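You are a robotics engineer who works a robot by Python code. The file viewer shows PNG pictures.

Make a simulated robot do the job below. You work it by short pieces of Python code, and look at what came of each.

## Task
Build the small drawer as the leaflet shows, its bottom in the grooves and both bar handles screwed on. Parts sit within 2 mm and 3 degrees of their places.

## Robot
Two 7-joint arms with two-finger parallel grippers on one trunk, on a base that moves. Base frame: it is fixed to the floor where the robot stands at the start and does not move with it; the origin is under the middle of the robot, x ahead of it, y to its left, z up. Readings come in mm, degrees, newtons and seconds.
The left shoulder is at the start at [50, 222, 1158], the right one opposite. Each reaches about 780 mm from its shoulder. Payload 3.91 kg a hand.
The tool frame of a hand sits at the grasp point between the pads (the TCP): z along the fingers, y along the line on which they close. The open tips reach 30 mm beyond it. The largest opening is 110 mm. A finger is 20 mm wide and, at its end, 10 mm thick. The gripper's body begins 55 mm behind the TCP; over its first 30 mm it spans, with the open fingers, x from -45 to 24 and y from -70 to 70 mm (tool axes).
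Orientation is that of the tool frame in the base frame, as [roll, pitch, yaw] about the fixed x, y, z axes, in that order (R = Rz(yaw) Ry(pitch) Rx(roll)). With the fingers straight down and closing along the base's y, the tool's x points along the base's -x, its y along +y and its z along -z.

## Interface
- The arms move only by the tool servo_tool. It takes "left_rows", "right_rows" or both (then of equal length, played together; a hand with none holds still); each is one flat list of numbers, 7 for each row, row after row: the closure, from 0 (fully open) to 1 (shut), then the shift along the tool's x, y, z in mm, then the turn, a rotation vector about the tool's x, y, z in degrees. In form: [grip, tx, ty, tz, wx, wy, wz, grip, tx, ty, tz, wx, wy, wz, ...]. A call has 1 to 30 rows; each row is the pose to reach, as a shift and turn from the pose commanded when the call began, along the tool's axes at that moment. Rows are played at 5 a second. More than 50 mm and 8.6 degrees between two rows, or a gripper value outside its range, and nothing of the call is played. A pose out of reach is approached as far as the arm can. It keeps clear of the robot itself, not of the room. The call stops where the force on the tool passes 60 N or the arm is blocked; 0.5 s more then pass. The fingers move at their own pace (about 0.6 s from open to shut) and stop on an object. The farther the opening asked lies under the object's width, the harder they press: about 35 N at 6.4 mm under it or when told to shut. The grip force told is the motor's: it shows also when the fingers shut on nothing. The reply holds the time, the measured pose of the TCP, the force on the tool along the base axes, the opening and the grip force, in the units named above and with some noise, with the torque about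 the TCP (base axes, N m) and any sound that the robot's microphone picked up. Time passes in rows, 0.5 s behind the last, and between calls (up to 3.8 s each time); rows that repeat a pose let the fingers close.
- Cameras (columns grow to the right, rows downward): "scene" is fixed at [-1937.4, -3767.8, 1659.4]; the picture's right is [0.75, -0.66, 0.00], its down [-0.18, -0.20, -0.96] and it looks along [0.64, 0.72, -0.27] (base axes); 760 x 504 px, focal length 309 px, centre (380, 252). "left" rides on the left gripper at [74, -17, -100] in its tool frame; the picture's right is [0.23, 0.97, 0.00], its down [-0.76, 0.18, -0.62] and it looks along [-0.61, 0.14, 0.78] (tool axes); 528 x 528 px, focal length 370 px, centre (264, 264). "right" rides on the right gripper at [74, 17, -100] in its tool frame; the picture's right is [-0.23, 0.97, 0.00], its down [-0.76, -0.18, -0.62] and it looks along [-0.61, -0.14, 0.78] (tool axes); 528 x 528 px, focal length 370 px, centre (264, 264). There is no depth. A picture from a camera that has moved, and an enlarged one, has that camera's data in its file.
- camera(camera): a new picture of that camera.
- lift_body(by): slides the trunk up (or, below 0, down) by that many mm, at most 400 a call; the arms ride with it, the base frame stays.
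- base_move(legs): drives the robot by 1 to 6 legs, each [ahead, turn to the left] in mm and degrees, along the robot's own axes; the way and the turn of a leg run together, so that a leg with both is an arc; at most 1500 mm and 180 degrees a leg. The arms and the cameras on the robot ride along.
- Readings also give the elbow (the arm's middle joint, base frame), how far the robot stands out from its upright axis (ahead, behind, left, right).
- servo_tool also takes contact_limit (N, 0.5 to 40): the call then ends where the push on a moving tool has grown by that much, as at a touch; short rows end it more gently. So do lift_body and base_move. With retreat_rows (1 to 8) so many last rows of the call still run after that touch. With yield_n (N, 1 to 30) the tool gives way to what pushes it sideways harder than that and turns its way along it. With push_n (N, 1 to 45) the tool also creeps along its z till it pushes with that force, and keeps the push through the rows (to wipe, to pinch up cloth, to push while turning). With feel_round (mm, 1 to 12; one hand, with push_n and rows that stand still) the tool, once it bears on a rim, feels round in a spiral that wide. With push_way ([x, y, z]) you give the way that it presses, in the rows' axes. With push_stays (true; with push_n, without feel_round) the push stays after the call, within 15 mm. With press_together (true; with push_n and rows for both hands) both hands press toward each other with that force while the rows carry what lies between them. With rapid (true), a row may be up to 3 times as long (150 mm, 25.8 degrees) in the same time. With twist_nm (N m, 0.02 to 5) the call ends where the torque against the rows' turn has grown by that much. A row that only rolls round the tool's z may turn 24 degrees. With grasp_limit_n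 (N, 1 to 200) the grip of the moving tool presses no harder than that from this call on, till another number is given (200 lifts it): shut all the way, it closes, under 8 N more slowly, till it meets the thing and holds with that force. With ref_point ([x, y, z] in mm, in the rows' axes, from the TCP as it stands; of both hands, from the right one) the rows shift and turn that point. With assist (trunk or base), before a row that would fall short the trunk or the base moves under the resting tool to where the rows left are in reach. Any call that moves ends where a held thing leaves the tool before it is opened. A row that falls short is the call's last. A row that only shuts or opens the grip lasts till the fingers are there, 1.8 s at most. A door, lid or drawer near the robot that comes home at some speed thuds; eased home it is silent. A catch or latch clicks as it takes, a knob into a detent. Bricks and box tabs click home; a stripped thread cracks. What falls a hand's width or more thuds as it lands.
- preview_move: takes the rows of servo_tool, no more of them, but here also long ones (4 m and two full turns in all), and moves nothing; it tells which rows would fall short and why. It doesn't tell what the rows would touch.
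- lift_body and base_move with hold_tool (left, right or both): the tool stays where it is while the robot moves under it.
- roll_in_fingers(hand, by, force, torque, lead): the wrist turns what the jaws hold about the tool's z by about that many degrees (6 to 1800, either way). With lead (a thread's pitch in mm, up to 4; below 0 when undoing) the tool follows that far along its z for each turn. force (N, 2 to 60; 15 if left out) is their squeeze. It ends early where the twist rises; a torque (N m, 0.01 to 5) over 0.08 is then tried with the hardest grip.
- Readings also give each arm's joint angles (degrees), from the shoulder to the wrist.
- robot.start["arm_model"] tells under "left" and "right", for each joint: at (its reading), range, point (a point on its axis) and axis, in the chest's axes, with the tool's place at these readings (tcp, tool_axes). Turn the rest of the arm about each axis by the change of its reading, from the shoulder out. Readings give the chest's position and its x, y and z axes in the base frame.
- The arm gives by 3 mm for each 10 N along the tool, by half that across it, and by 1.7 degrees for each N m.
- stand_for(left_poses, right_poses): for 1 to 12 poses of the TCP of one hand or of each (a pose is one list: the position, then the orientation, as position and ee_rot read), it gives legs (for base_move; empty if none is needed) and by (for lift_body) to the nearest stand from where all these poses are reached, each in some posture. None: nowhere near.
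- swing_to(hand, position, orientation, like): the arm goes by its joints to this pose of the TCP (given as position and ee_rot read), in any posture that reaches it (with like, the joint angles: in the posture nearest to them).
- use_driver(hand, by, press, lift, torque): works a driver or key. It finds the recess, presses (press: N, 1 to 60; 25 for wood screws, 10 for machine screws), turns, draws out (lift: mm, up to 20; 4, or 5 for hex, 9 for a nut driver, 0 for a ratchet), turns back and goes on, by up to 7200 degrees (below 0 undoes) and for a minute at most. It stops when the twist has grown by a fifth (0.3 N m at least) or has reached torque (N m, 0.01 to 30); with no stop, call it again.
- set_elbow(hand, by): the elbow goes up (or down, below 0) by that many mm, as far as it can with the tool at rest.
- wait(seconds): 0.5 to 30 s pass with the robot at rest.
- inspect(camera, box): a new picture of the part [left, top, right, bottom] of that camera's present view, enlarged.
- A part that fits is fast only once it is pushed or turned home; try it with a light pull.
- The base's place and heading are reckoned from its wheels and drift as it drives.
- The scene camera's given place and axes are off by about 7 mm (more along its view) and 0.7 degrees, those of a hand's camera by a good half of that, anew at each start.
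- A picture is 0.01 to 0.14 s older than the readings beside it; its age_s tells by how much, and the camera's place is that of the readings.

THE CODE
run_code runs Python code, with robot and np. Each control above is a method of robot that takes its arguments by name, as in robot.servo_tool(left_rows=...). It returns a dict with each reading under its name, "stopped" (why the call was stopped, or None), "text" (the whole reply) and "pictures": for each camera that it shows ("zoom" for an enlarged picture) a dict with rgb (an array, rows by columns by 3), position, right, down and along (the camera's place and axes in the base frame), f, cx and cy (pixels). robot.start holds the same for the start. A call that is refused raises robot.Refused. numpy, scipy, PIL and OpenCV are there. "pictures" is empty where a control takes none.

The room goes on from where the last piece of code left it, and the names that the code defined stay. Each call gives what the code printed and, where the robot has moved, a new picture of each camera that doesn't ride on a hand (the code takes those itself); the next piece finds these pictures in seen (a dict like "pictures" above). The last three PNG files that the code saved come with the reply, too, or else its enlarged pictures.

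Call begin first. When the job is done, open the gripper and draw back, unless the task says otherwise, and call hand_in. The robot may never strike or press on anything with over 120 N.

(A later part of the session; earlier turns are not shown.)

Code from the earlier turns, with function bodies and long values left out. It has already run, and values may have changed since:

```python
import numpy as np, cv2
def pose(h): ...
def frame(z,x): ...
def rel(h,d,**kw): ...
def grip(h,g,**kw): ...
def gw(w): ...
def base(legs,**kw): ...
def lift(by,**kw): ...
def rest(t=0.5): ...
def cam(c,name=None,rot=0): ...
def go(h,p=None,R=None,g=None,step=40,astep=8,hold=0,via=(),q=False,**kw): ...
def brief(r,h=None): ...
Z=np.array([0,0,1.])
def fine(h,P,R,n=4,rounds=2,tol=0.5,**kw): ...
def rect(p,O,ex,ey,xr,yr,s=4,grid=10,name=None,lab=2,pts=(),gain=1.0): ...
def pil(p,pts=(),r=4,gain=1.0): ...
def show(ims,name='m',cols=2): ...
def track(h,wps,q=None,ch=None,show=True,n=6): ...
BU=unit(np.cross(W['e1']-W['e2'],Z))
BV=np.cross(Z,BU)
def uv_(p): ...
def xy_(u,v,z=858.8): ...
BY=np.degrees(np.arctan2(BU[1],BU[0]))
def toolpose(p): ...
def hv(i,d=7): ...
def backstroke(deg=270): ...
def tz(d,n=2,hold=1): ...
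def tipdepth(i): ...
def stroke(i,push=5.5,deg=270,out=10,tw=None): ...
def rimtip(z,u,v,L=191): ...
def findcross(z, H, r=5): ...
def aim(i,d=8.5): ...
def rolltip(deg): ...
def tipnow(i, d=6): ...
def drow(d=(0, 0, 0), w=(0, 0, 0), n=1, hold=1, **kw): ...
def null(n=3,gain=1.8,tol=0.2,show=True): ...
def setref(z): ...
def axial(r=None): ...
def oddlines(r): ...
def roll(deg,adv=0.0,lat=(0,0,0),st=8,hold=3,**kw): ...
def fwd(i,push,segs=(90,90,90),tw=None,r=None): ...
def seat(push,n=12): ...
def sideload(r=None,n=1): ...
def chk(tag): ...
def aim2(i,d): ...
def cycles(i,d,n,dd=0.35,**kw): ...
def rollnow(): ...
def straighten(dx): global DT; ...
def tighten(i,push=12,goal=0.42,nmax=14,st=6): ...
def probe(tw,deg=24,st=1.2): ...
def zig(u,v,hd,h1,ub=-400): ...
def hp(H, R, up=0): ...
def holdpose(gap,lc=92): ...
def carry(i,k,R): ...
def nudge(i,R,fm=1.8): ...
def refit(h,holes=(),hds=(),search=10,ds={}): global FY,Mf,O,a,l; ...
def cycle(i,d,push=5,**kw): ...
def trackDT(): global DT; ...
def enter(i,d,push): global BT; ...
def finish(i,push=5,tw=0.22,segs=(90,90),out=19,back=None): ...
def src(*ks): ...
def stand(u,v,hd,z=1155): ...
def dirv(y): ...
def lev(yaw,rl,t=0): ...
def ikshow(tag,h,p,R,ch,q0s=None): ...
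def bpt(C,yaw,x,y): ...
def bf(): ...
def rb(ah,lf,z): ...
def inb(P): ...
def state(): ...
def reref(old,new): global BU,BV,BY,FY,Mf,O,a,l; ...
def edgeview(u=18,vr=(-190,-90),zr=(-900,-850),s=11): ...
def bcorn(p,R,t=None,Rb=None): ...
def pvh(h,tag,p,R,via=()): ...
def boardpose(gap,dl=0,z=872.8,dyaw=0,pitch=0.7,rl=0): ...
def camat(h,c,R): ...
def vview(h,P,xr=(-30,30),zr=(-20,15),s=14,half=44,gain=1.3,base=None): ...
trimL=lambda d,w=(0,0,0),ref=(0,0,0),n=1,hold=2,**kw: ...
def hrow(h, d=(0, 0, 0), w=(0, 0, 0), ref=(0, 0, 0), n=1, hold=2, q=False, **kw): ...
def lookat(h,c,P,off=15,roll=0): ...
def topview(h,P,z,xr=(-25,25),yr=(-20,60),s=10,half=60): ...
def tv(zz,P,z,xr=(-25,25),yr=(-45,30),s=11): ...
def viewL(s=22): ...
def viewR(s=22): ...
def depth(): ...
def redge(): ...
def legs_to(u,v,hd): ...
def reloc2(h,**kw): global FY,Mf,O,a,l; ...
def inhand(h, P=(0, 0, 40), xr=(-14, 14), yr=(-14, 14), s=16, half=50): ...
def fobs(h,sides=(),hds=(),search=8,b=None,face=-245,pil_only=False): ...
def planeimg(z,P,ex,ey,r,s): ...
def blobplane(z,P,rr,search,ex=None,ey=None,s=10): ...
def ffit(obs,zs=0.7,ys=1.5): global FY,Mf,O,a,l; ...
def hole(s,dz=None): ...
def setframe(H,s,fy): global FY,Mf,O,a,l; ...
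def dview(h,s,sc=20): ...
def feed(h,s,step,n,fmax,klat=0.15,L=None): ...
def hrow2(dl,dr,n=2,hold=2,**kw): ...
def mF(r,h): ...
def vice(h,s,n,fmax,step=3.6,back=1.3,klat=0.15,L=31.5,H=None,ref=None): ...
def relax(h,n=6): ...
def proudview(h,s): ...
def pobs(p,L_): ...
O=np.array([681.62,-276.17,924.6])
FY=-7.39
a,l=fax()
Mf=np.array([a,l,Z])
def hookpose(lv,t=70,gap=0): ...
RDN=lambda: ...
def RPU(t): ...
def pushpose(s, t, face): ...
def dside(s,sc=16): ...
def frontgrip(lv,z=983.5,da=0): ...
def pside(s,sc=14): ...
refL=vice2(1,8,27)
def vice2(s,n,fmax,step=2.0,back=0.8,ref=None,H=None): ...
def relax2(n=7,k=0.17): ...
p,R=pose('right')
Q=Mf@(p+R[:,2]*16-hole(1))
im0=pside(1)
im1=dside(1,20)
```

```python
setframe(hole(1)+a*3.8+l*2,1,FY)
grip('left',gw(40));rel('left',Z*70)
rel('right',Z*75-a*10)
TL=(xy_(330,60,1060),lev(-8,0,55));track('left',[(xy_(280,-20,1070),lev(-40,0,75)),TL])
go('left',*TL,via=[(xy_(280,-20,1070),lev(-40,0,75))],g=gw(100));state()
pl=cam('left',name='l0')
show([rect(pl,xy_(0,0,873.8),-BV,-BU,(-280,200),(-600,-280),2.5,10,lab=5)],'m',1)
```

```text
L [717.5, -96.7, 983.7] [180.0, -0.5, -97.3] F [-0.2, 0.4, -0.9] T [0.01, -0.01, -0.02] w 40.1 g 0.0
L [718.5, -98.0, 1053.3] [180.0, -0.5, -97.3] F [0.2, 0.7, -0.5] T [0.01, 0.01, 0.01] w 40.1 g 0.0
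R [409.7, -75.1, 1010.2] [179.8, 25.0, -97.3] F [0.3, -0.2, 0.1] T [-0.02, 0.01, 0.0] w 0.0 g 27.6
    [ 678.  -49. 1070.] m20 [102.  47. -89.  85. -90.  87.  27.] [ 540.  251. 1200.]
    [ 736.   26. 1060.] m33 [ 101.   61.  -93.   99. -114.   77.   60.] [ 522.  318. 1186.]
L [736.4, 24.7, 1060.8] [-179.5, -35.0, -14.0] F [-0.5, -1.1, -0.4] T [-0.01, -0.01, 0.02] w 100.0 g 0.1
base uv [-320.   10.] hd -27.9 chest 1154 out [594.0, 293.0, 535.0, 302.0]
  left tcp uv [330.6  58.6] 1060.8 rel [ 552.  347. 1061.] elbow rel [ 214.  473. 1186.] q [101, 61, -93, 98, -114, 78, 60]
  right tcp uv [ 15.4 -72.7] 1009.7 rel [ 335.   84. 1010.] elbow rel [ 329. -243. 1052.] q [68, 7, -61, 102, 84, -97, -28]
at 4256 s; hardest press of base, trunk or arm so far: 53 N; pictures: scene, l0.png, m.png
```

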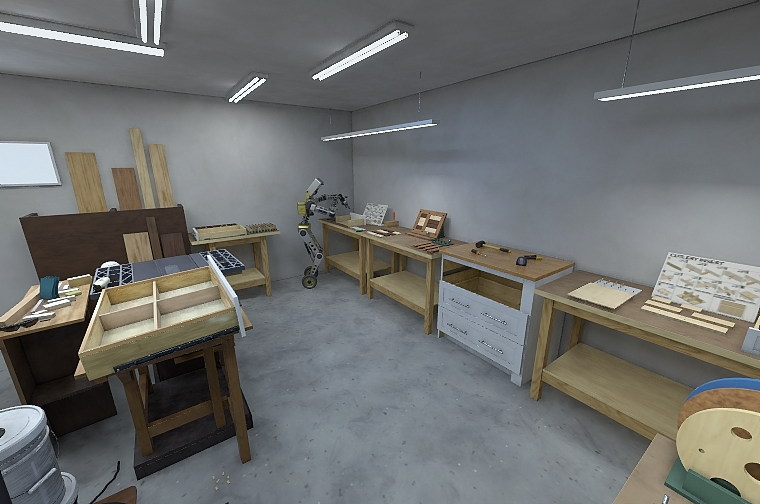

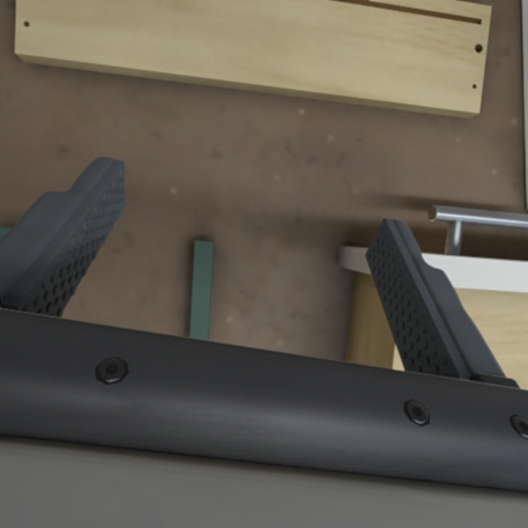

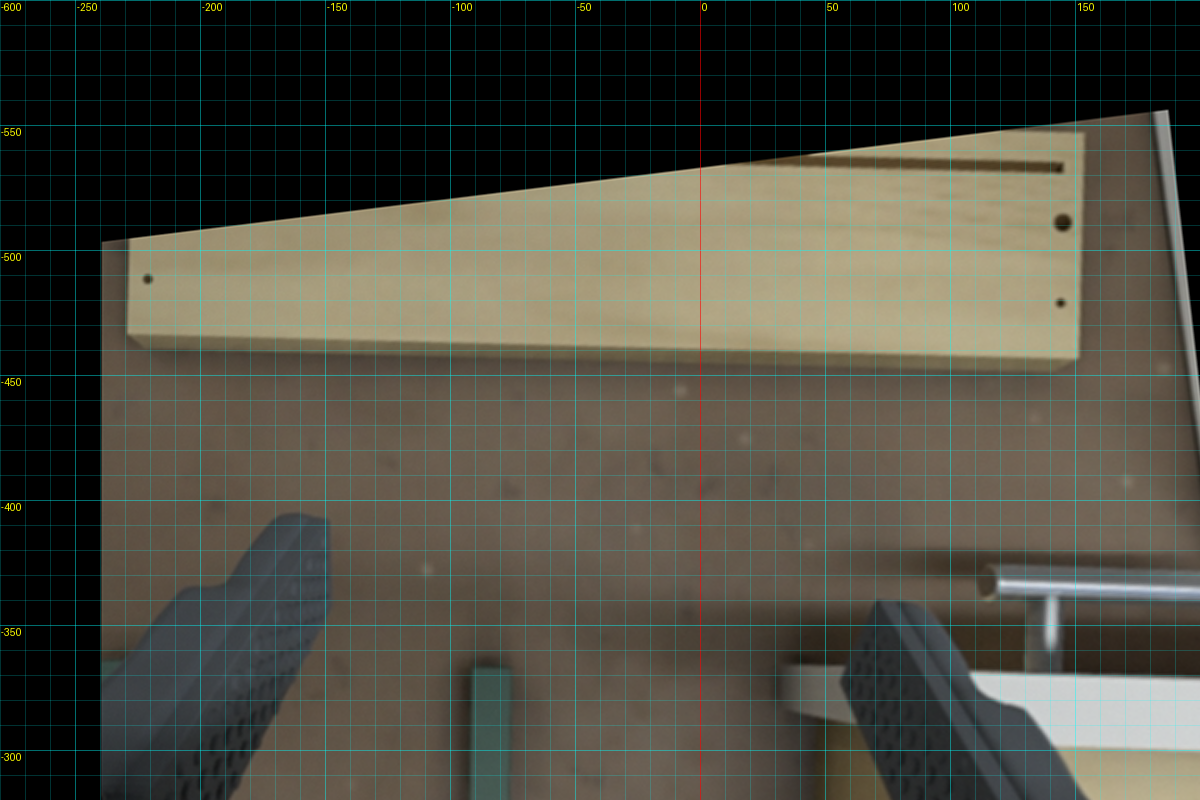

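```python
base([[52,0]]);lift(-40);state()
RH=lev(-3,0,45);E=xy_(552,42,873.8);PH=E+RH[:,0]*10-RH[:,2]*17+BU*9
track('left',[(PH+Z*50,RH),(PH,RH)]);pvh('left','x',PH,RH,via=[(PH+Z*50,RH)])
go('left',PH+Z*50-BU*30,RH,g=gw(60));state()
pl=cam('left',name='l0')
show([rect(pl,xy_(0,0,873.8),-BV,-BU,(-140,60),(-600,-440),4,10,lab=5)],'m',1)
```

```text
L [780.0, -3.1, 1060.6] [-179.5, -35.0, -14.1] F [0.3, 0.0, 0.2] T [-0.01, 0.0, 0.0] w 100.0 g 0.1
R [453.8, -104.0, 1009.3] [179.8, 25.0, -97.3] F [-0.4, 0.6, -0.1] T [-0.01, 0.02, 0.0] w 0.0 g 27.5
base [128.9, 10.3, -33.5] [129.3, 13.1, 1154.4] [594.0, 293.0, 535.0, 301.0]
L [780.4, -3.5, 1022.3] [-179.4, -35.1, -14.2] F [0.3, 0.1, -0.8] T [0.01, -0.03, 0.03] w 100.0 g 0.1
R [454.4, -103.5, 972.2] [179.8, 25.0, -97.3] F [-0.3, 0.3, 0.3] T [-0.02, -0.02, -0.01] w 0.0 g 27.5
chest [128.1, 13.0, 1114.2] [-356.0, 127.0]
base uv [-272.  -15.] hd -27.9 chest 1114 out [594.0, 293.0, 535.0, 301.0]
  left tcp uv [377.1  34.9] 1022.3 rel [ 551.  348. 1022.] elbow rel [ 209.  470. 1144.] q [101, 61, -93, 98, -114, 78, 60]
  right tcp uv [ 62.5 -96.6] 972.2 rel [334.  85. 972.] elbow rel [ 323. -240. 1008.] q [68, 7, -61, 102, 84, -97, -28]
    [959. -14. 943.] m42 [  87.   38.  -94.   44. -116.   48.   43.] [ 591.  172. 1102.]
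    [959. -14. 893.] m38 [  82.   36.  -95.   40. -117.   42.   45.] [ 589.  163. 1079.]
x : every row is in reach
L [928.0, -8.2, 939.9] [179.7, -45.0, -8.6] F [0.0, 1.1, 1.7] T [0.02, 0.0, -0.03] w 60.1 g 0.0
base uv [-272.  -15.] hd -27.9 chest 1114 out [719.0, 293.0, 482.0, 301.0]
  left tcp uv [524.5  44.7] 939.9 rel [676. 426. 940.] elbow rel [ 274.  422. 1103.] q [87, 46, -94, 60, -123, 52, 53]
  right tcp uv [ 62.5 -96.5] 971.7 rel [334.  85. 972.] elbow rel [ 323. -240. 1008.] q [68, 7, -61, 102, 84, -97, -28]
at 4259 s; hardest press of base, trunk or arm so far: 53 N; pictures: scene, l0.png, m.png
```

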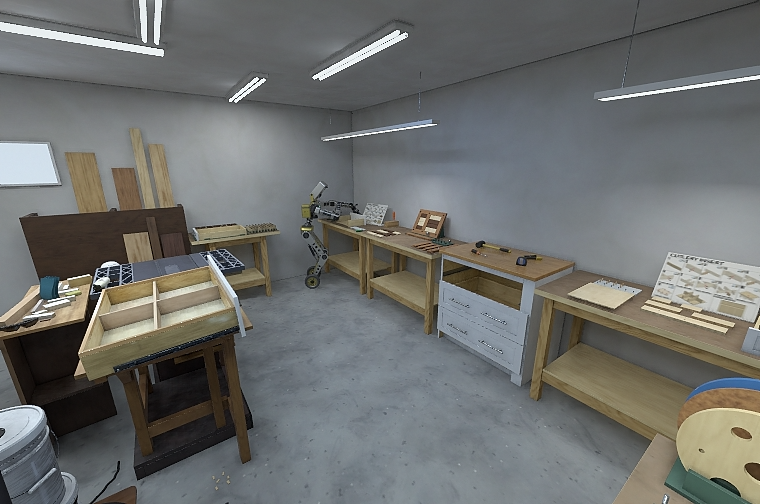

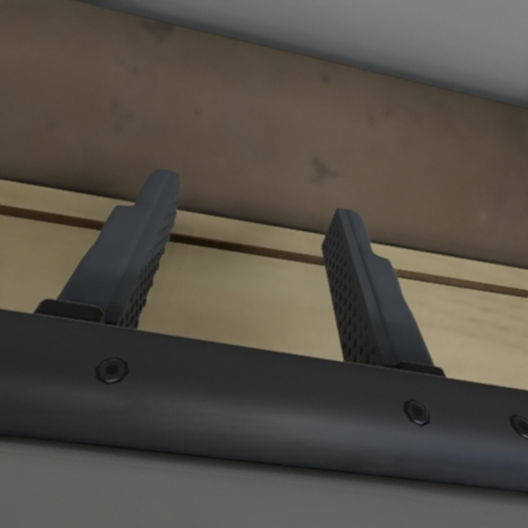

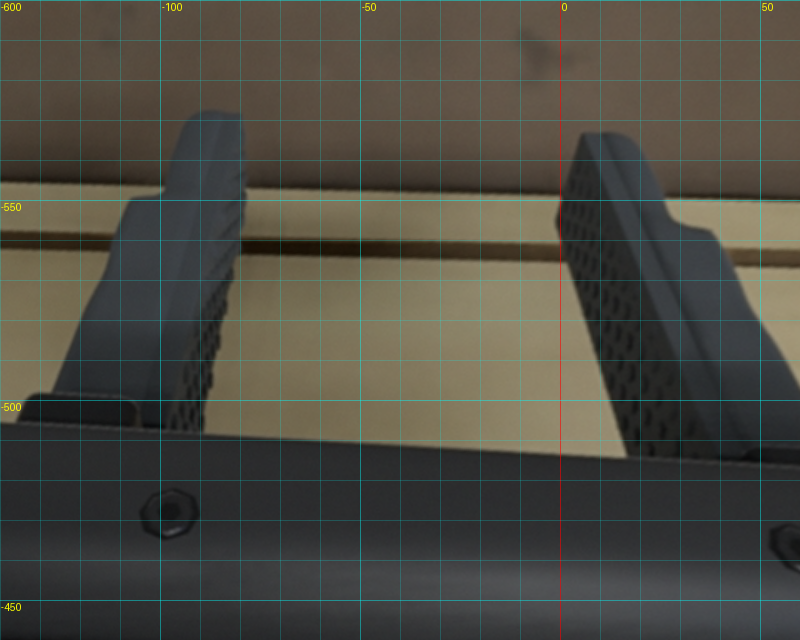

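```python
rel('right',Z*70)
go('left',PH+Z*25,RH);r=go('left',PH,RH,contact_limit=4,step=6)
print(uv_(pose('left')[0]))
r=rel('left',-BU*50+BV*10,contact_limit=9,step=6)
p1=cam('left')
if not r['stopped']: r=rel('left',-BU*45+BV*10,contact_limit=9,step=6)
print(uv_(pose('left')[0]));state()
show([pil(p1),pil(cam('left'))],'m')
```

```text
R [456.6, -102.0, 1041.7] [179.8, 25.0, -97.3] F [-0.4, 0.5, -0.9] T [-0.02, 0.01, -0.01] w 0.0 g 27.3
L [959.2, -15.0, 915.9] [179.7, -44.8, -8.2] F [0.6, -0.1, -0.5] T [0.01, -0.02, 0.03] w 60.1 g 0.0
L [960.0, -15.9, 895.1] [179.8, -44.8, -8.3] F [-0.8, 0.1, 0.8] T [0.02, 0.05, 0.01] w 60.1 g 0.1
[557.07  40.13]
L [912.4, -0.4, 896.5] [179.7, -45.2, -8.0] F [2.9, -0.8, 5.1] T [-0.11, -0.09, -0.03] w 60.1 g 0.0
L [868.1, 14.1, 897.1] [179.9, -45.3, -8.4] F [2.9, -0.1, 4.6] T [0.03, -0.12, -0.01] w 60.1 g 0.1
[462.67  60.98]
base uv [-272.  -15.] hd -27.9 chest 1118 out [656.0, 293.0, 519.0, 293.0]
  left tcp uv [462.7  61. ] 897.1 rel [614. 411. 897.] elbow rel [ 231.  460. 1093.] q [82, 56, -95, 82, -135, 54, 70]
  right tcp uv [ 64.  -94.9] 1041.9 rel [ 335.   87. 1042.] elbow rel [ 339. -231. 1068.] q [78, 5, -58, 99, 93, -99, -24]
at 4267 s; hardest press of base, trunk or arm so far: 53 N; pictures: scene, m.png
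```

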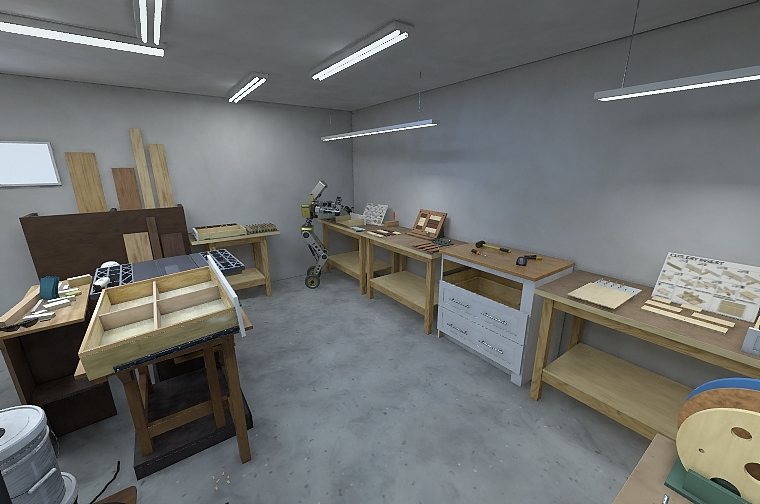

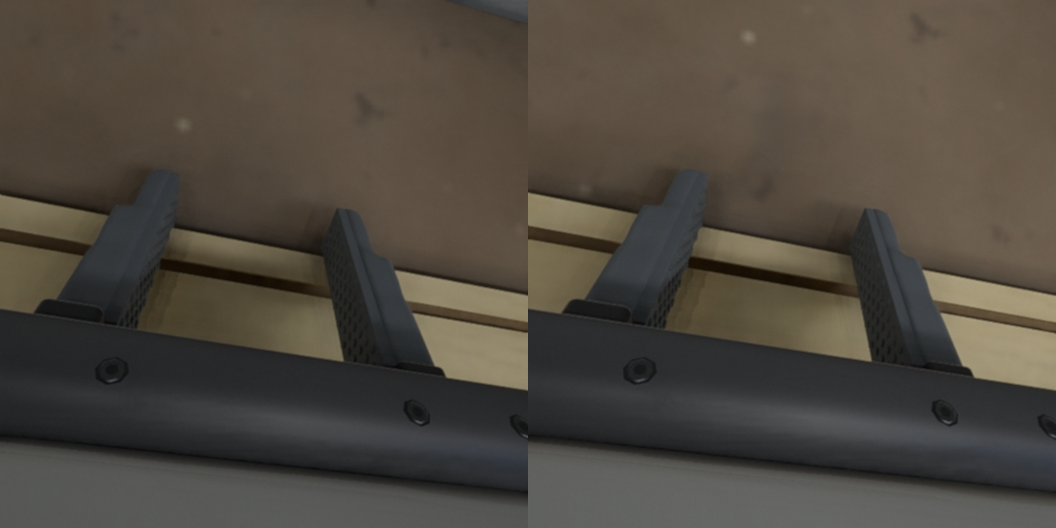

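```python
rel('left',Z*50+BU*5);lift(40)
TL=(xy_(290,20,1090),lev(-20,0,68));track('left',[TL]);go('left',*TL,g=gw(100))
pl=cam('left');im=rect(pl,xy_(0,0,873.8),-BV,-BU,(-280,200),(-520,-280),2.5,10,lab=5)
h0=bf()[3];TL=(rb(560,170,1100),frame(-Z,dirv(h0-62)));track('left',[TL]);go('left',*TL,g=gw(40));state()
legs=zig(-312,-362,-28,-90,ub=-390);print(legs);show([im],'m',1)
```

```text
L [871.8, 13.6, 944.8] [179.8, -44.7, -8.2] F [-0.7, 0.3, 0.1] T [0.01, 0.01, 0.01] w 60.1 g 0.1
L [873.6, 11.9, 984.2] [179.9, -44.8, -8.2] F [-0.3, -0.6, -0.5] T [0.02, -0.01, -0.02] w 60.1 g 0.0
R [455.8, -102.2, 1079.5] [179.8, 25.0, -97.3] F [0.3, 1.3, 0.8] T [-0.02, -0.01, 0.04] w 0.0 g 27.3
chest [128.4, 13.3, 1156.5] [-400.0, 82.0]
    [ 692.  -10. 1090.] m25 [105.  62. -88. 107. -96.  90.  53.] [ 562.  294. 1198.]
L [689.8, -9.0, 1090.0] [-179.9, -22.3, -25.7] F [0.7, 0.1, -0.3] T [0.04, 0.03, -0.01] w 100.1 g 0.0
    [ 690. -157. 1100.] m12 [104.  23. -88.  58. -83. 103. -25.] [ 575.  100. 1224.]
L [688.6, -156.4, 1101.3] [180.0, -0.1, -95.5] F [0.4, 0.6, -0.1] T [0.01, 0.02, -0.02] w 40.0 g 0.0
base uv [-272.  -15.] hd -27.9 chest 1156 out [634.0, 293.0, 387.0, 293.0]
  left tcp uv [ 300.8 -126.3] 1101.3 rel [ 558.  170. 1101.] elbow rel [ 322.  324. 1221.] q [103, 24, -86, 59, -84, 104, -25]
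  right tcp uv [ 63.6 -95.1] 1079.8 rel [ 334.   87. 1080.] elbow rel [ 340. -230. 1101.] q [78, 5, -58, 99, 93, -100, -24]
turn points [-390.   47.] [-390. -321.]
[[-133.1, 0.0], [0.0, -62.1], [367.3, 0.0], [0.0, 62.0], [88.3, 0.0]]
at 4273 s; hardest press of base, trunk or arm so far: 53 N; pictures: scene, m.png
```

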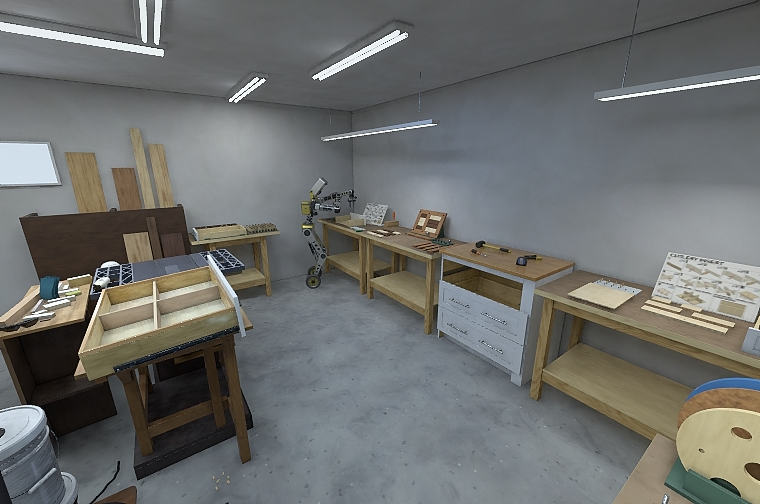

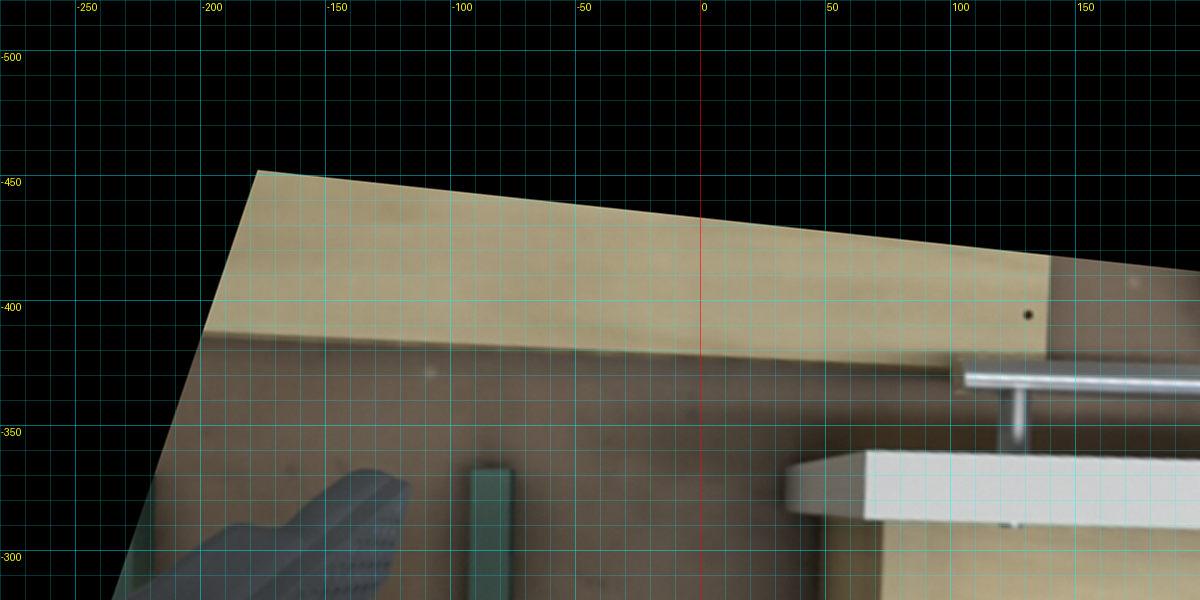

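```python
BK=xy_(425.5,50,866.3);BK_uv=(425.5,50,-2.6)
base(legs);state()
pl=cam('left',name='l0');pr=cam('right',name='r0')
Q=O-l*182.5;Q[2]=984;Q2=hole(-1);Q2[2]=949
show([rect(pl,Q,-l,-a,(-130,40),(-40,30),4,5,lab=2),rect(pr,Q2,-l,-a,(-30,30),(-130,25),4,5,lab=2)],'m',2)
```

```text
L [615.4, -480.6, 1100.8] [179.9, 0.1, -94.0] F [-0.3, 0.4, -0.4] T [0.04, 0.02, -0.01] w 40.0 g 0.0
R [382.4, -432.8, 1080.5] [179.8, 25.0, -95.9] F [-0.6, 0.0, 0.0] T [0.03, 0.0, 0.01] w 0.0 g 27.3
base [48.9, -326.3, -32.4] [51.5, -325.6, 1156.9] [634.0, 293.0, 386.0, 293.0]
base uv [-319. -358.] hd -26.8 chest 1157 out [634.0, 293.0, 386.0, 293.0]
  left tcp uv [ 259.7 -456.1] 1100.8 rel [ 561.  173. 1101.] elbow rel [ 324.  323. 1219.] q [103, 24, -86, 59, -84, 104, -25]
  right tcp uv [  23.1 -431.4] 1080.5 rel [ 339.   89. 1080.] elbow rel [ 346. -229. 1104.] q [78, 5, -58, 99, 93, -100, -24]
at 4283 s; hardest press of base, trunk or arm so far: 53 N; pictures: scene, l0.png, r0.png, m.png
```

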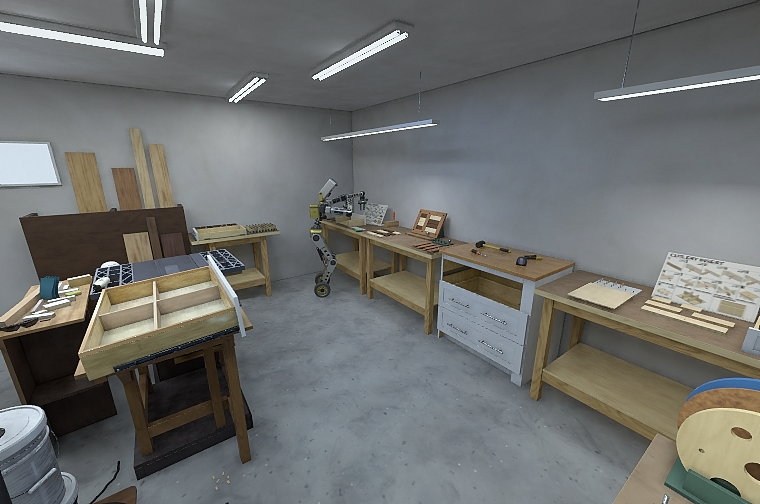

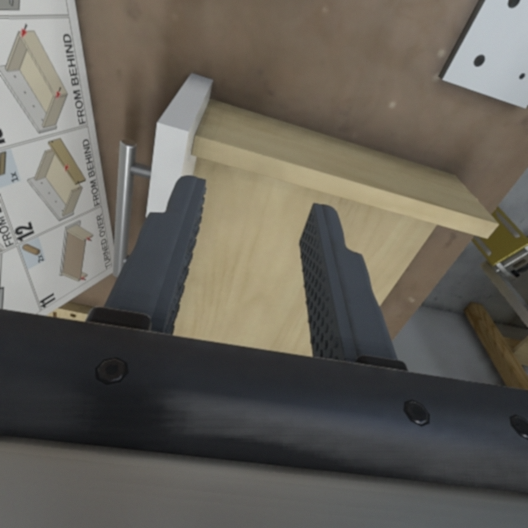

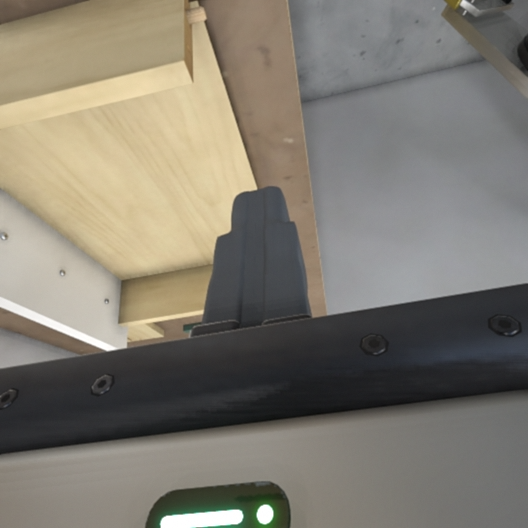

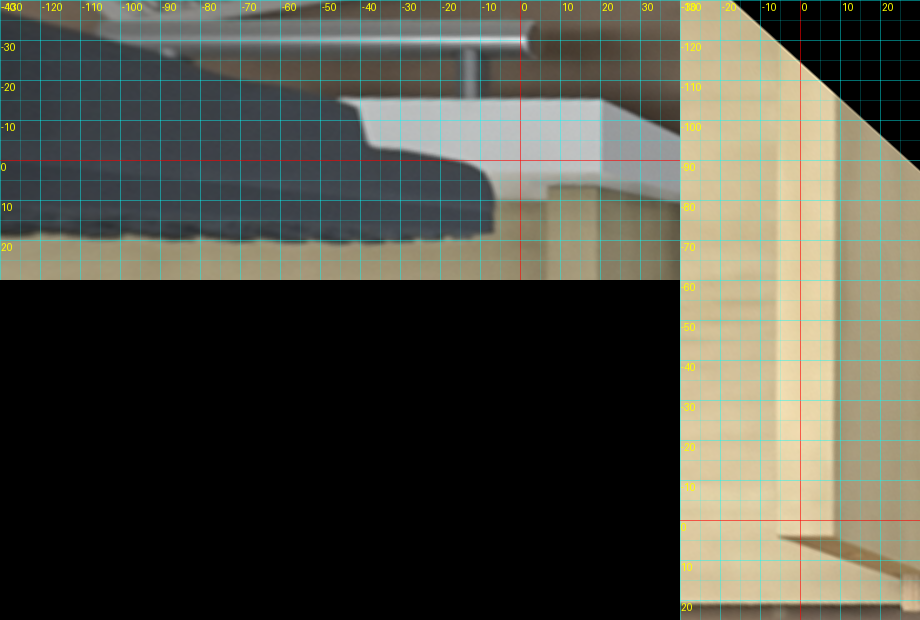

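```python
setframe(hole(-1)-a*3.5-l*1.0,-1,FY+0.4)
T=pushpose(-1,25,-40)
go('right',T[0]+Z*40-l*10,T[1]);im0=dside(-1,16)
frontgrip(-181,da=0.3)
T=pushpose(-1,25,-20);go('right',T[0]+Z*1,T[1],contact_limit=4,step=10);state()
show([im0,pside(-1)],'m')
```

```text
R [361.4, -431.0, 948.0] [179.8, 25.0, -96.9] F [0.7, 0.1, -1.2] T [0.0, 0.0, -0.05] w 0.0 g 27.1
cam [ -72.  -128.5  114.5]
L [669.5, -452.2, 1039.6] [179.9, 0.1, -97.3] F [0.1, 0.1, -0.7] T [-0.03, -0.02, 0.03] w 40.0 g 0.2
L [668.6, -451.8, 983.7] [180.0, 0.1, -97.2] F [0.4, -0.4, -0.4] T [-0.02, -0.02, 0.0] w 40.0 g 0.1
L [667.7, -451.5, 984.1] [179.8, 0.0, -97.4] F [-1.3, -0.1, -0.1] T [0.08, -0.03, 0.0] w 17.9 g 15.6
L [667.7, -451.5, 984.1] [179.8, 0.0, -97.4] F [-2.9, 2.3, 0.3] T [0.01, 0.06, 0.01] w 17.9 g 34.9
L [668.0, -451.6, 984.1] [180.0, 0.1, -97.3] F [-2.8, 1.9, 0.6] T [-0.16, -0.22, 0.07] w 17.9 g 35.2
R [384.1, -426.1, 909.9] [179.7, 24.9, -96.8] F [-0.1, -0.2, -0.7] T [0.01, 0.0, 0.02] w 0.0 g 27.7
base uv [-319. -358.] hd -26.8 chest 1157 out [659.0, 293.0, 400.0, 307.0]
  left tcp uv [ 309.2 -422.1] 984.0 rel [589. 226. 984.] elbow rel [ 326.  342. 1163.] q [92, 27, -90, 55, -89, 92, -37]
  right tcp uv [  24.2 -424.5] 909.9 rel [336.  95. 910.] elbow rel [ 310. -250. 1011.] q [60, 9, -72, 100, 76, -85, -33]
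at 4295 s; hardest press of base, trunk or arm so far: 53 N; pictures: scene, m.png
```

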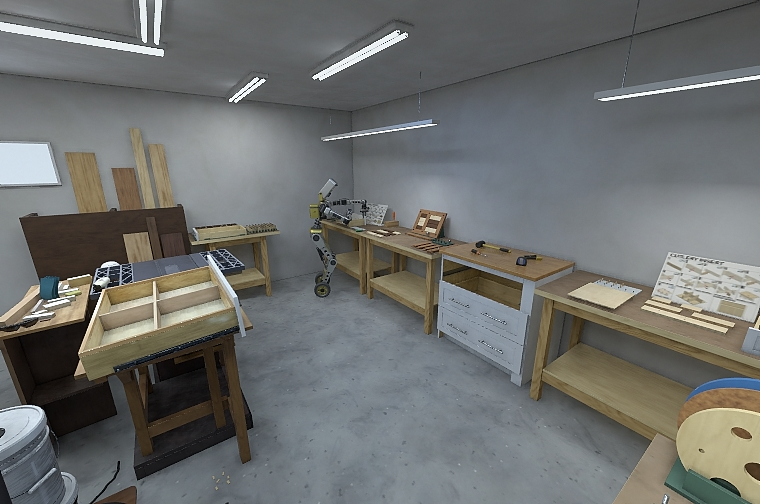

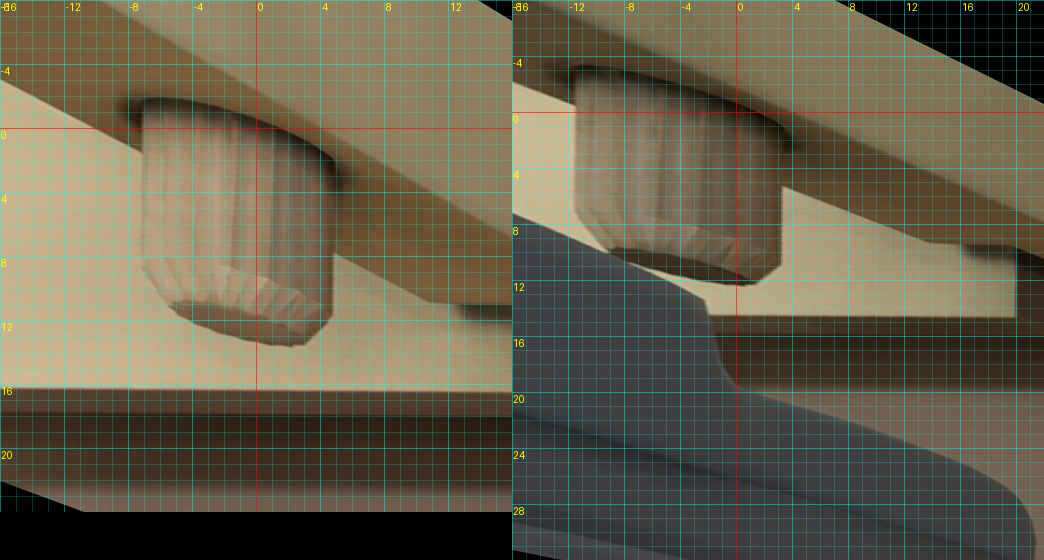

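```python
setframe(hole(-1)+l*1.5,-1,FY)
r=hrow('right',a*8+l*1.5,n=6,contact_limit=3)
vice2(-1,14,40.5,step=2.3)
relax2();hrow('right',-a*8,n=2);hrow('right',-a*14+Z*25-l*10,n=3)
show([dside(-1,20)],'m')
```

```text
R [391.5, -424.3, 909.7] [179.8, 25.0, -96.9] F [0.6, -0.1, -0.1] T [-0.01, -0.01, -0.01] w 0.0 g 27.2
   0 proud 11.3 F [-0.   0.3  0.1] T [0.02 0.01 0.  ] | L [ 3.2  0.  -0.4] w 17.8 moved 0.0 [2.1 0.1] Lz 984.0
   1 proud 8.7 F [-3.7 -0.4 -0.2] T [-0.02  0.05  0.02] | L [ 4.  -0.1  0.3] w 17.8 moved 0.0 [-0.5 -0.1] Lz 984.0
   2 proud 8.5 F [-9.4 -0.8  1.8] T [-0.04  0.09  0.07] | L [ 9.4 -1.  -0.2] w 17.8 moved 0.0 [-0.1 -0.3] Lz 984.0
   3 proud 10.1 F [-12.    0.3  -1.2] T [-0.04  0.17  0.05] | L [10.5 -1.6  0.1] w 17.8 moved 0.4 [ 1.  -0.8] Lz 983.5
   4 proud 9.5 F [-15.9  -0.4  -1.7] T [0.09 0.18 0.07] | L [15.  -1.  -0.1] w 17.8 moved 2.3 [0.1 0.3] Lz 983.1
   5 proud 9.1 F [-20.9  -1.5   0.6] T [-0.07  0.22  0.11] | L [24.2 -1.7  0.3] w 17.9 moved 2.5 [ 0.1 -3. ] Lz 983.0
   6 proud 8.6 F [-26.1  -1.4  -0.9] T [0.02 0.34 0.16] | L [27.8 -1.8 -0.4] w 17.8 moved 1.1 [ 1.3 -0.6] Lz 984.5
   7 proud 8.7 F [-30.    0.5  -0.6] T [-0.09  0.36  0.18] | L [31.2 -1.6 -0.2] w 17.8 moved 1.7 [ 1.4 -0.4] Lz 985.2
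   8 proud 5.9 F [-32.8   0.7  -2.7] T [-0.04  0.41  0.17] | L [35.4 -2.7  0.8] w 17.9 moved 1.8 [ 0.6 -1.9] Lz 985.7
   9 proud 7.1 F [-37.   -0.1  -7. ] T [0.07 0.48 0.16] | L [39.1 -0.9  1.8] w 17.9 moved 3.2 [ 0.7 -2.4] Lz 987.8
  10 proud 4.6 F [-41.8   0.1  -3.9] T [-0.15  0.47  0.22] | L [42.3 -1.9  3. ] w 17.9 moved 1.1 [ 1.  -3.4] Lz 988.5
relaxed [-1.9  0.  -0.6] [-1.3  3.1  0.1]
R [392.4, -427.2, 913.5] [-179.8, 25.1, -97.1] F [0.3, 0.1, -0.2] T [-0.01, -0.01, 0.01] w 0.0 g 27.6
R [376.8, -435.6, 938.6] [-179.9, 25.1, -97.2] F [0.1, -0.2, 0.6] T [0.0, -0.02, -0.01] w 0.0 g 27.0
cam [ -57.  -131.6  106.1]
at 4319 s; hardest press of base, trunk or arm so far: 53 N; pictures: scene, m.png
```

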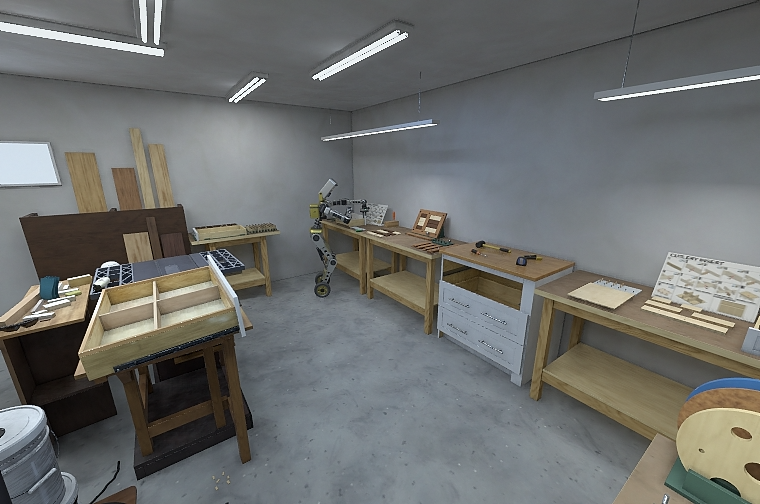

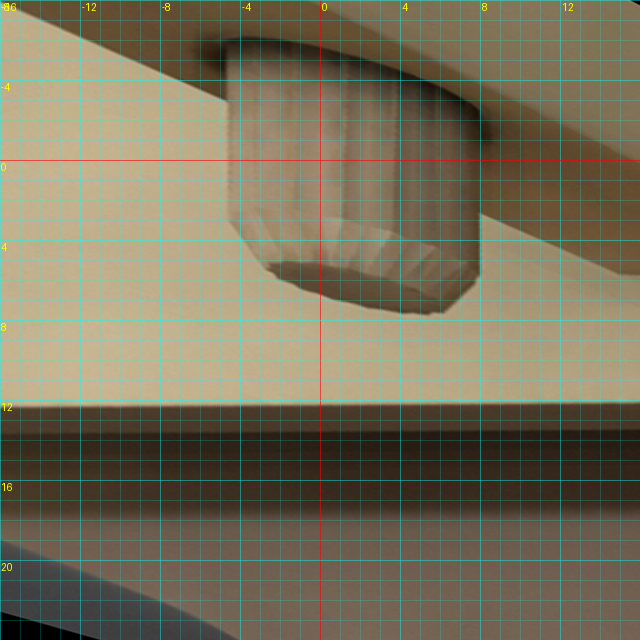

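```python
setframe(hole(-1)+a*3.4-l*1.3,-1,FY);print(uv_(O),FY-BY)
grip('left',gw(40));rel('left',Z*70)
h0=bf()[3];go('left',rb(560,170,1100),frame(-Z,dirv(h0-62)),g=gw(110))
rel('right',Z*130-a*10)
legs=zig(-275,-12,-28,-90,ub=-390);print(legs);base(legs);state()
RBK=frame(-Z,dirv(-92.6));PBK=xy_(426,68,892)
track('left',[(PBK+Z*150-BU*40,RBK),(PBK+Z*70,RBK),(PBK,RBK)])
```

```text
[ 308.26 -241.32] -1.413754895329772
L [670.8, -451.5, 984.2] [-180.0, 0.2, -97.2] F [-0.1, 0.3, -0.1] T [-0.01, 0.0, -0.02] w 39.8 g 0.0
L [670.9, -451.5, 1052.5] [-180.0, 0.1, -97.2] F [-0.5, 0.2, 0.6] T [0.02, -0.02, 0.0] w 39.8 g 0.0
L [611.4, -484.6, 1099.7] [-179.8, 0.1, -94.8] F [0.4, 0.8, 0.0] T [0.06, 0.02, -0.01] w 110.1 g 0.1
R [370.0, -434.5, 1068.8] [-179.9, 25.1, -96.9] F [0.7, 0.1, 0.2] T [0.0, 0.01, -0.03] w 0.0 g 26.5
turn points [-390. -322.] [-390.   49.]
[[-79.8, 0.0], [0.0, -63.2], [-371.6, 0.0], [0.0, 62.0], [130.2, 0.0]]
L [676.3, -202.5, 1099.4] [-179.9, 0.1, -99.3] F [-0.4, 0.4, -0.6] T [-0.02, -0.01, 0.02] w 110.1 g 0.1
R [437.1, -132.7, 1068.4] [-179.9, 25.1, -101.5] F [-0.6, -0.6, -0.4] T [0.0, 0.0, 0.0] w 0.0 g 27.0
base [128.9, -2.3, -36.6] [130.0, -0.6, 1156.9] [634.0, 293.0, 383.0, 302.0]
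base uv [-271.  -28.] hd -31.0 chest 1157 out [634.0, 293.0, 383.0, 302.0]
  left tcp uv [ 293.  -173.4] 1099.4 rel [ 559.  166. 1099.] elbow rel [ 321.  321. 1219.] q [103, 23, -86, 59, -85, 104, -25]
  right tcp uv [  48.1 -127.4] 1068.4 rel [ 325.   79. 1068.] elbow rel [ 339. -239. 1088.] q [75, 7, -58, 104, 91, -99, -22]
    [ 792.   29. 1042.] m12 [ 98.  56. -88.  68. -89. 100. -50.] [ 589.  228. 1183.]
    [832.  25. 962.] m20 [ 89.  50. -90.  52. -90.  90. -59.] [ 598.  193. 1154.]
    [832.  25. 892.] m30 [ 82.  48. -90.  50. -90.  81. -60.] [ 597.  187. 1126.]
at 4332 s; hardest press of base, trunk or arm so far: 53 N; pictures: scene
```

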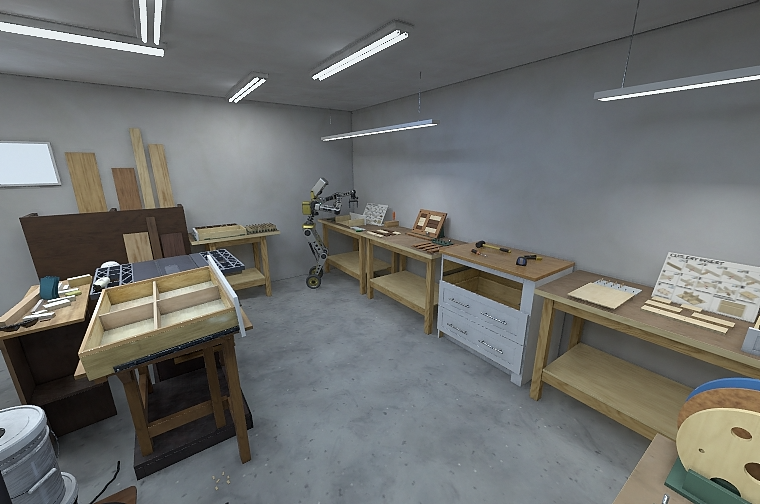

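```python
go('left',xy_(375,-90,1060),frame(-Z,dirv(-92)));rest();p1=cam('left')
go('left',PBK+Z*90,RBK);rest();p2=cam('left');state()
show([rect(p1,xy_(0,0,873.8),-BV,-BU,(-280,200),(-500,-340),2.5,10,lab=5),rect(p2,xy_(0,0,873.8),-BV,-BU,(-280,200),(-500,-340),2.5,10,lab=5)],'m',1)
```

```text
L [767.9, -130.4, 1062.3] [179.9, -0.1, -97.8] F [-0.1, 0.1, -0.4] T [0.01, -0.01, 0.03] w 110.1 g 0.1
L [829.5, 28.0, 979.2] [-180.0, -0.1, -97.9] F [-0.4, -0.1, -0.1] T [-0.02, 0.0, -0.02] w 110.1 g 0.0
base uv [-271.  -28.] hd -31.0 chest 1157 out [619.0, 293.0, 498.0, 302.0]
  left tcp uv [423.   70.8] 979.1 rel [544. 442. 979.] elbow rel [ 259.  437. 1158.] q [91, 50, -88, 54, -91, 92, -58]
  right tcp uv [  48.4 -127.5] 1068.6 rel [ 325.   79. 1069.] elbow rel [ 339. -239. 1088.] q [75, 7, -58, 104, 91, -99, -22]
at 4336 s; hardest press of base, trunk or arm so far: 53 N; pictures: scene, m.png
```

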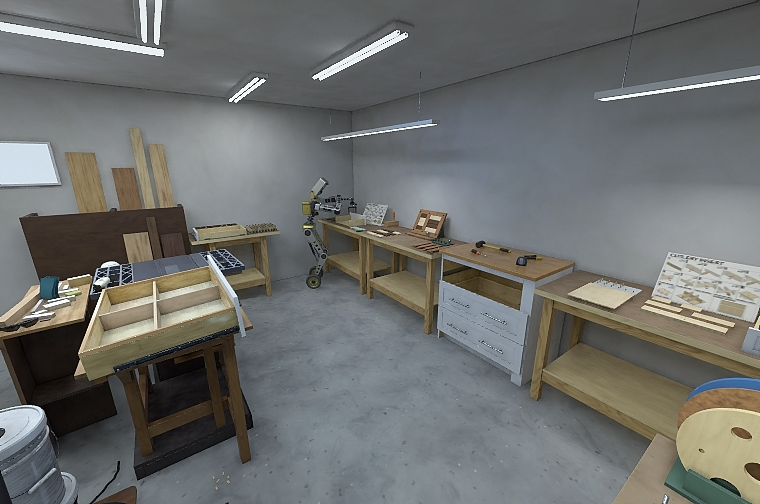

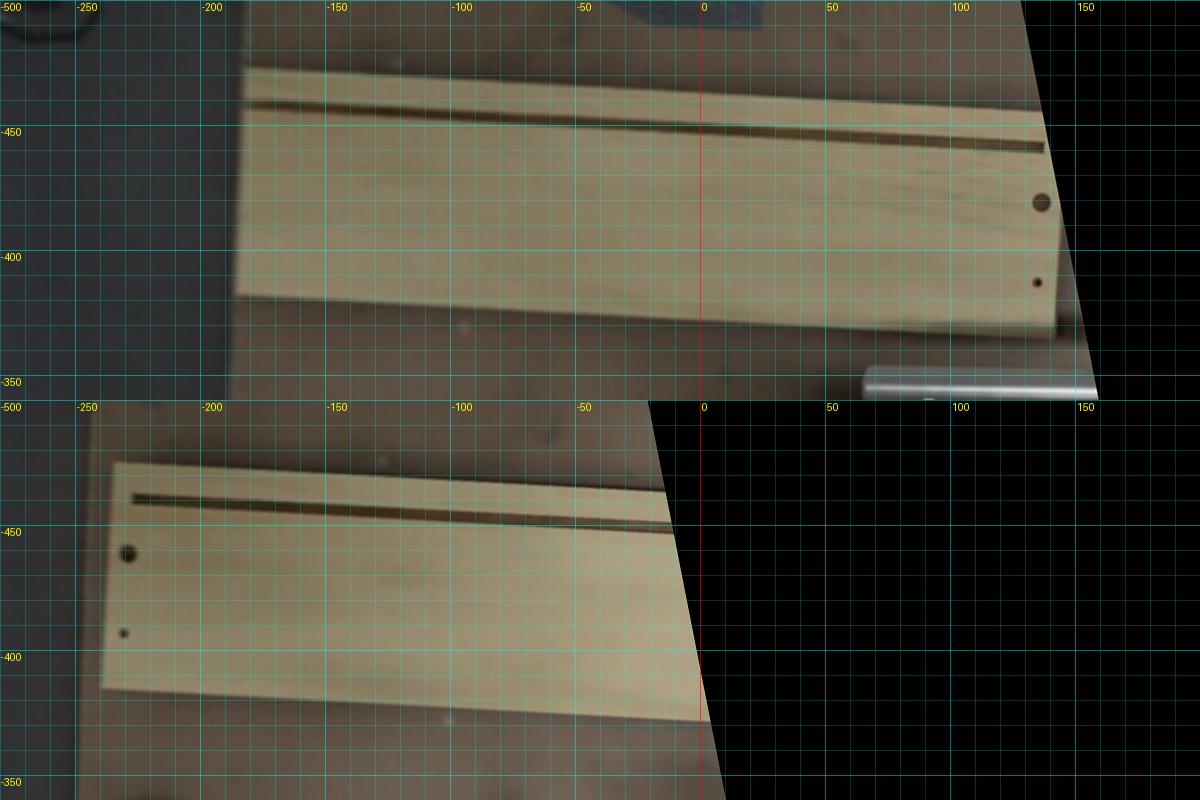

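```python
RBK=frame(-Z,dirv(-93.1));PBK=xy_(420.6,67,892.6)
fine('left',PBK+Z*25,RBK,n=2,rounds=1)
go('left',PBK,RBK,contact_limit=4,step=8)
grip('left',1.0,grasp_limit_n=18);grip('left',1.0,grasp_limit_n=200)
pL,RL=pose('left');CK=xy_(419.5,46.8,866.3);XK=dirv(-3.1)
MK=np.column_stack([XK,np.cross(Z,XK),Z])   # x: top edge -> bottom edge, y: along the length, z: inner face normal
KL_t=RL.T@(CK-pL);KL_t[1]=0;KL_R=RL.T@MK;print(KL_t)
rel('left',Z*25,step=8,contact_limit=10);brief(rest(1.0),'left')
pl=cam('left',name='l0')
```

```text
fine left last err [ 1.63 -1.41 -0.05] 0.52 deg
L [825.9, 24.9, 894.9] [179.8, 0.1, -98.5] F [0.9, -0.3, 0.7] T [-0.01, 0.01, 0.0] w 110.1 g 0.0
L [825.7, 24.6, 894.9] [179.9, 0.1, -98.5] F [0.8, -0.5, -0.3] T [0.03, 0.08, 0.04] w 89.8 g 16.6
L [825.7, 24.6, 894.9] [179.9, 0.1, -98.5] F [0.3, 0.2, 0.2] T [-0.01, -0.09, 0.01] w 89.5 g 34.5
[20.5   0.   28.56]
L [826.3, 24.9, 918.1] [179.8, 0.4, -98.6] F [-0.4, 0.4, -3.7] T [0.08, -0.02, 0.01] w 89.5 g 34.8
L [826.3, 24.6, 918.0] [179.8, 0.4, -98.6] F [-0.5, 0.0, -3.2] T [0.04, -0.01, 0.0] w 89.5 g 33.9
at 4345 s; hardest press of base, trunk or arm so far: 53 N; pictures: scene, l0.png
```

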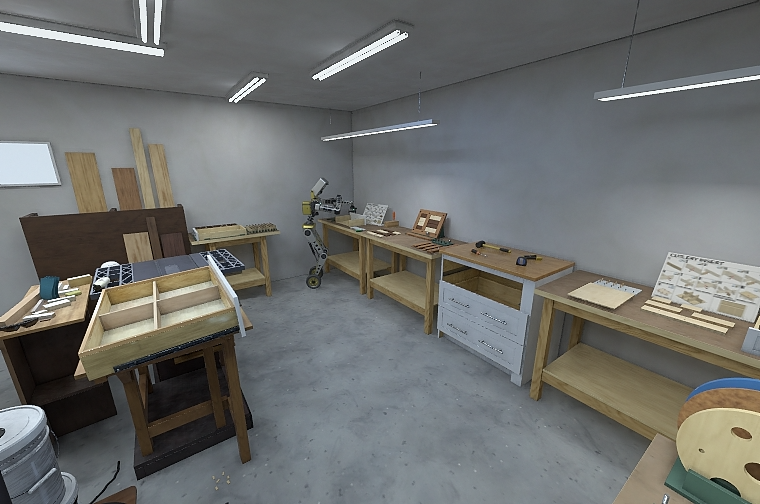

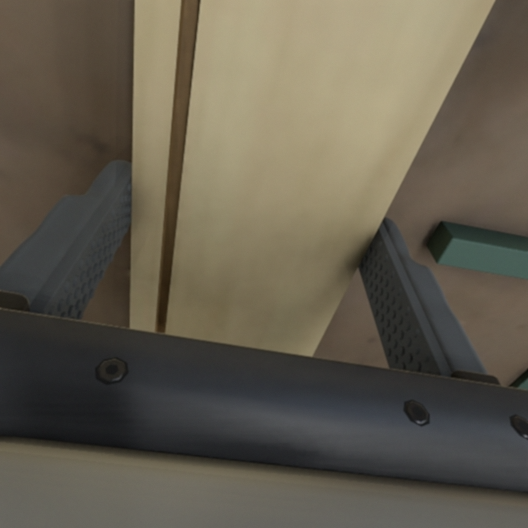

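```python
def kview(h='left'):
    p_=cam(h);p,R=toolpose(p_);C=p+R@KL_t;M=R@KL_R
    return rect(p_,C+M[:,2]*7.5,-M[:,1],-M[:,0],(-200,60),(-55,55),4,5,lab=4)
im1=kview();rest(4.0);im2=kview();show([im1,im2],'m',1)
```

```text
at 4349 s; hardest press of base, trunk or arm so far: 53 N; pictures: scene, m.png
```

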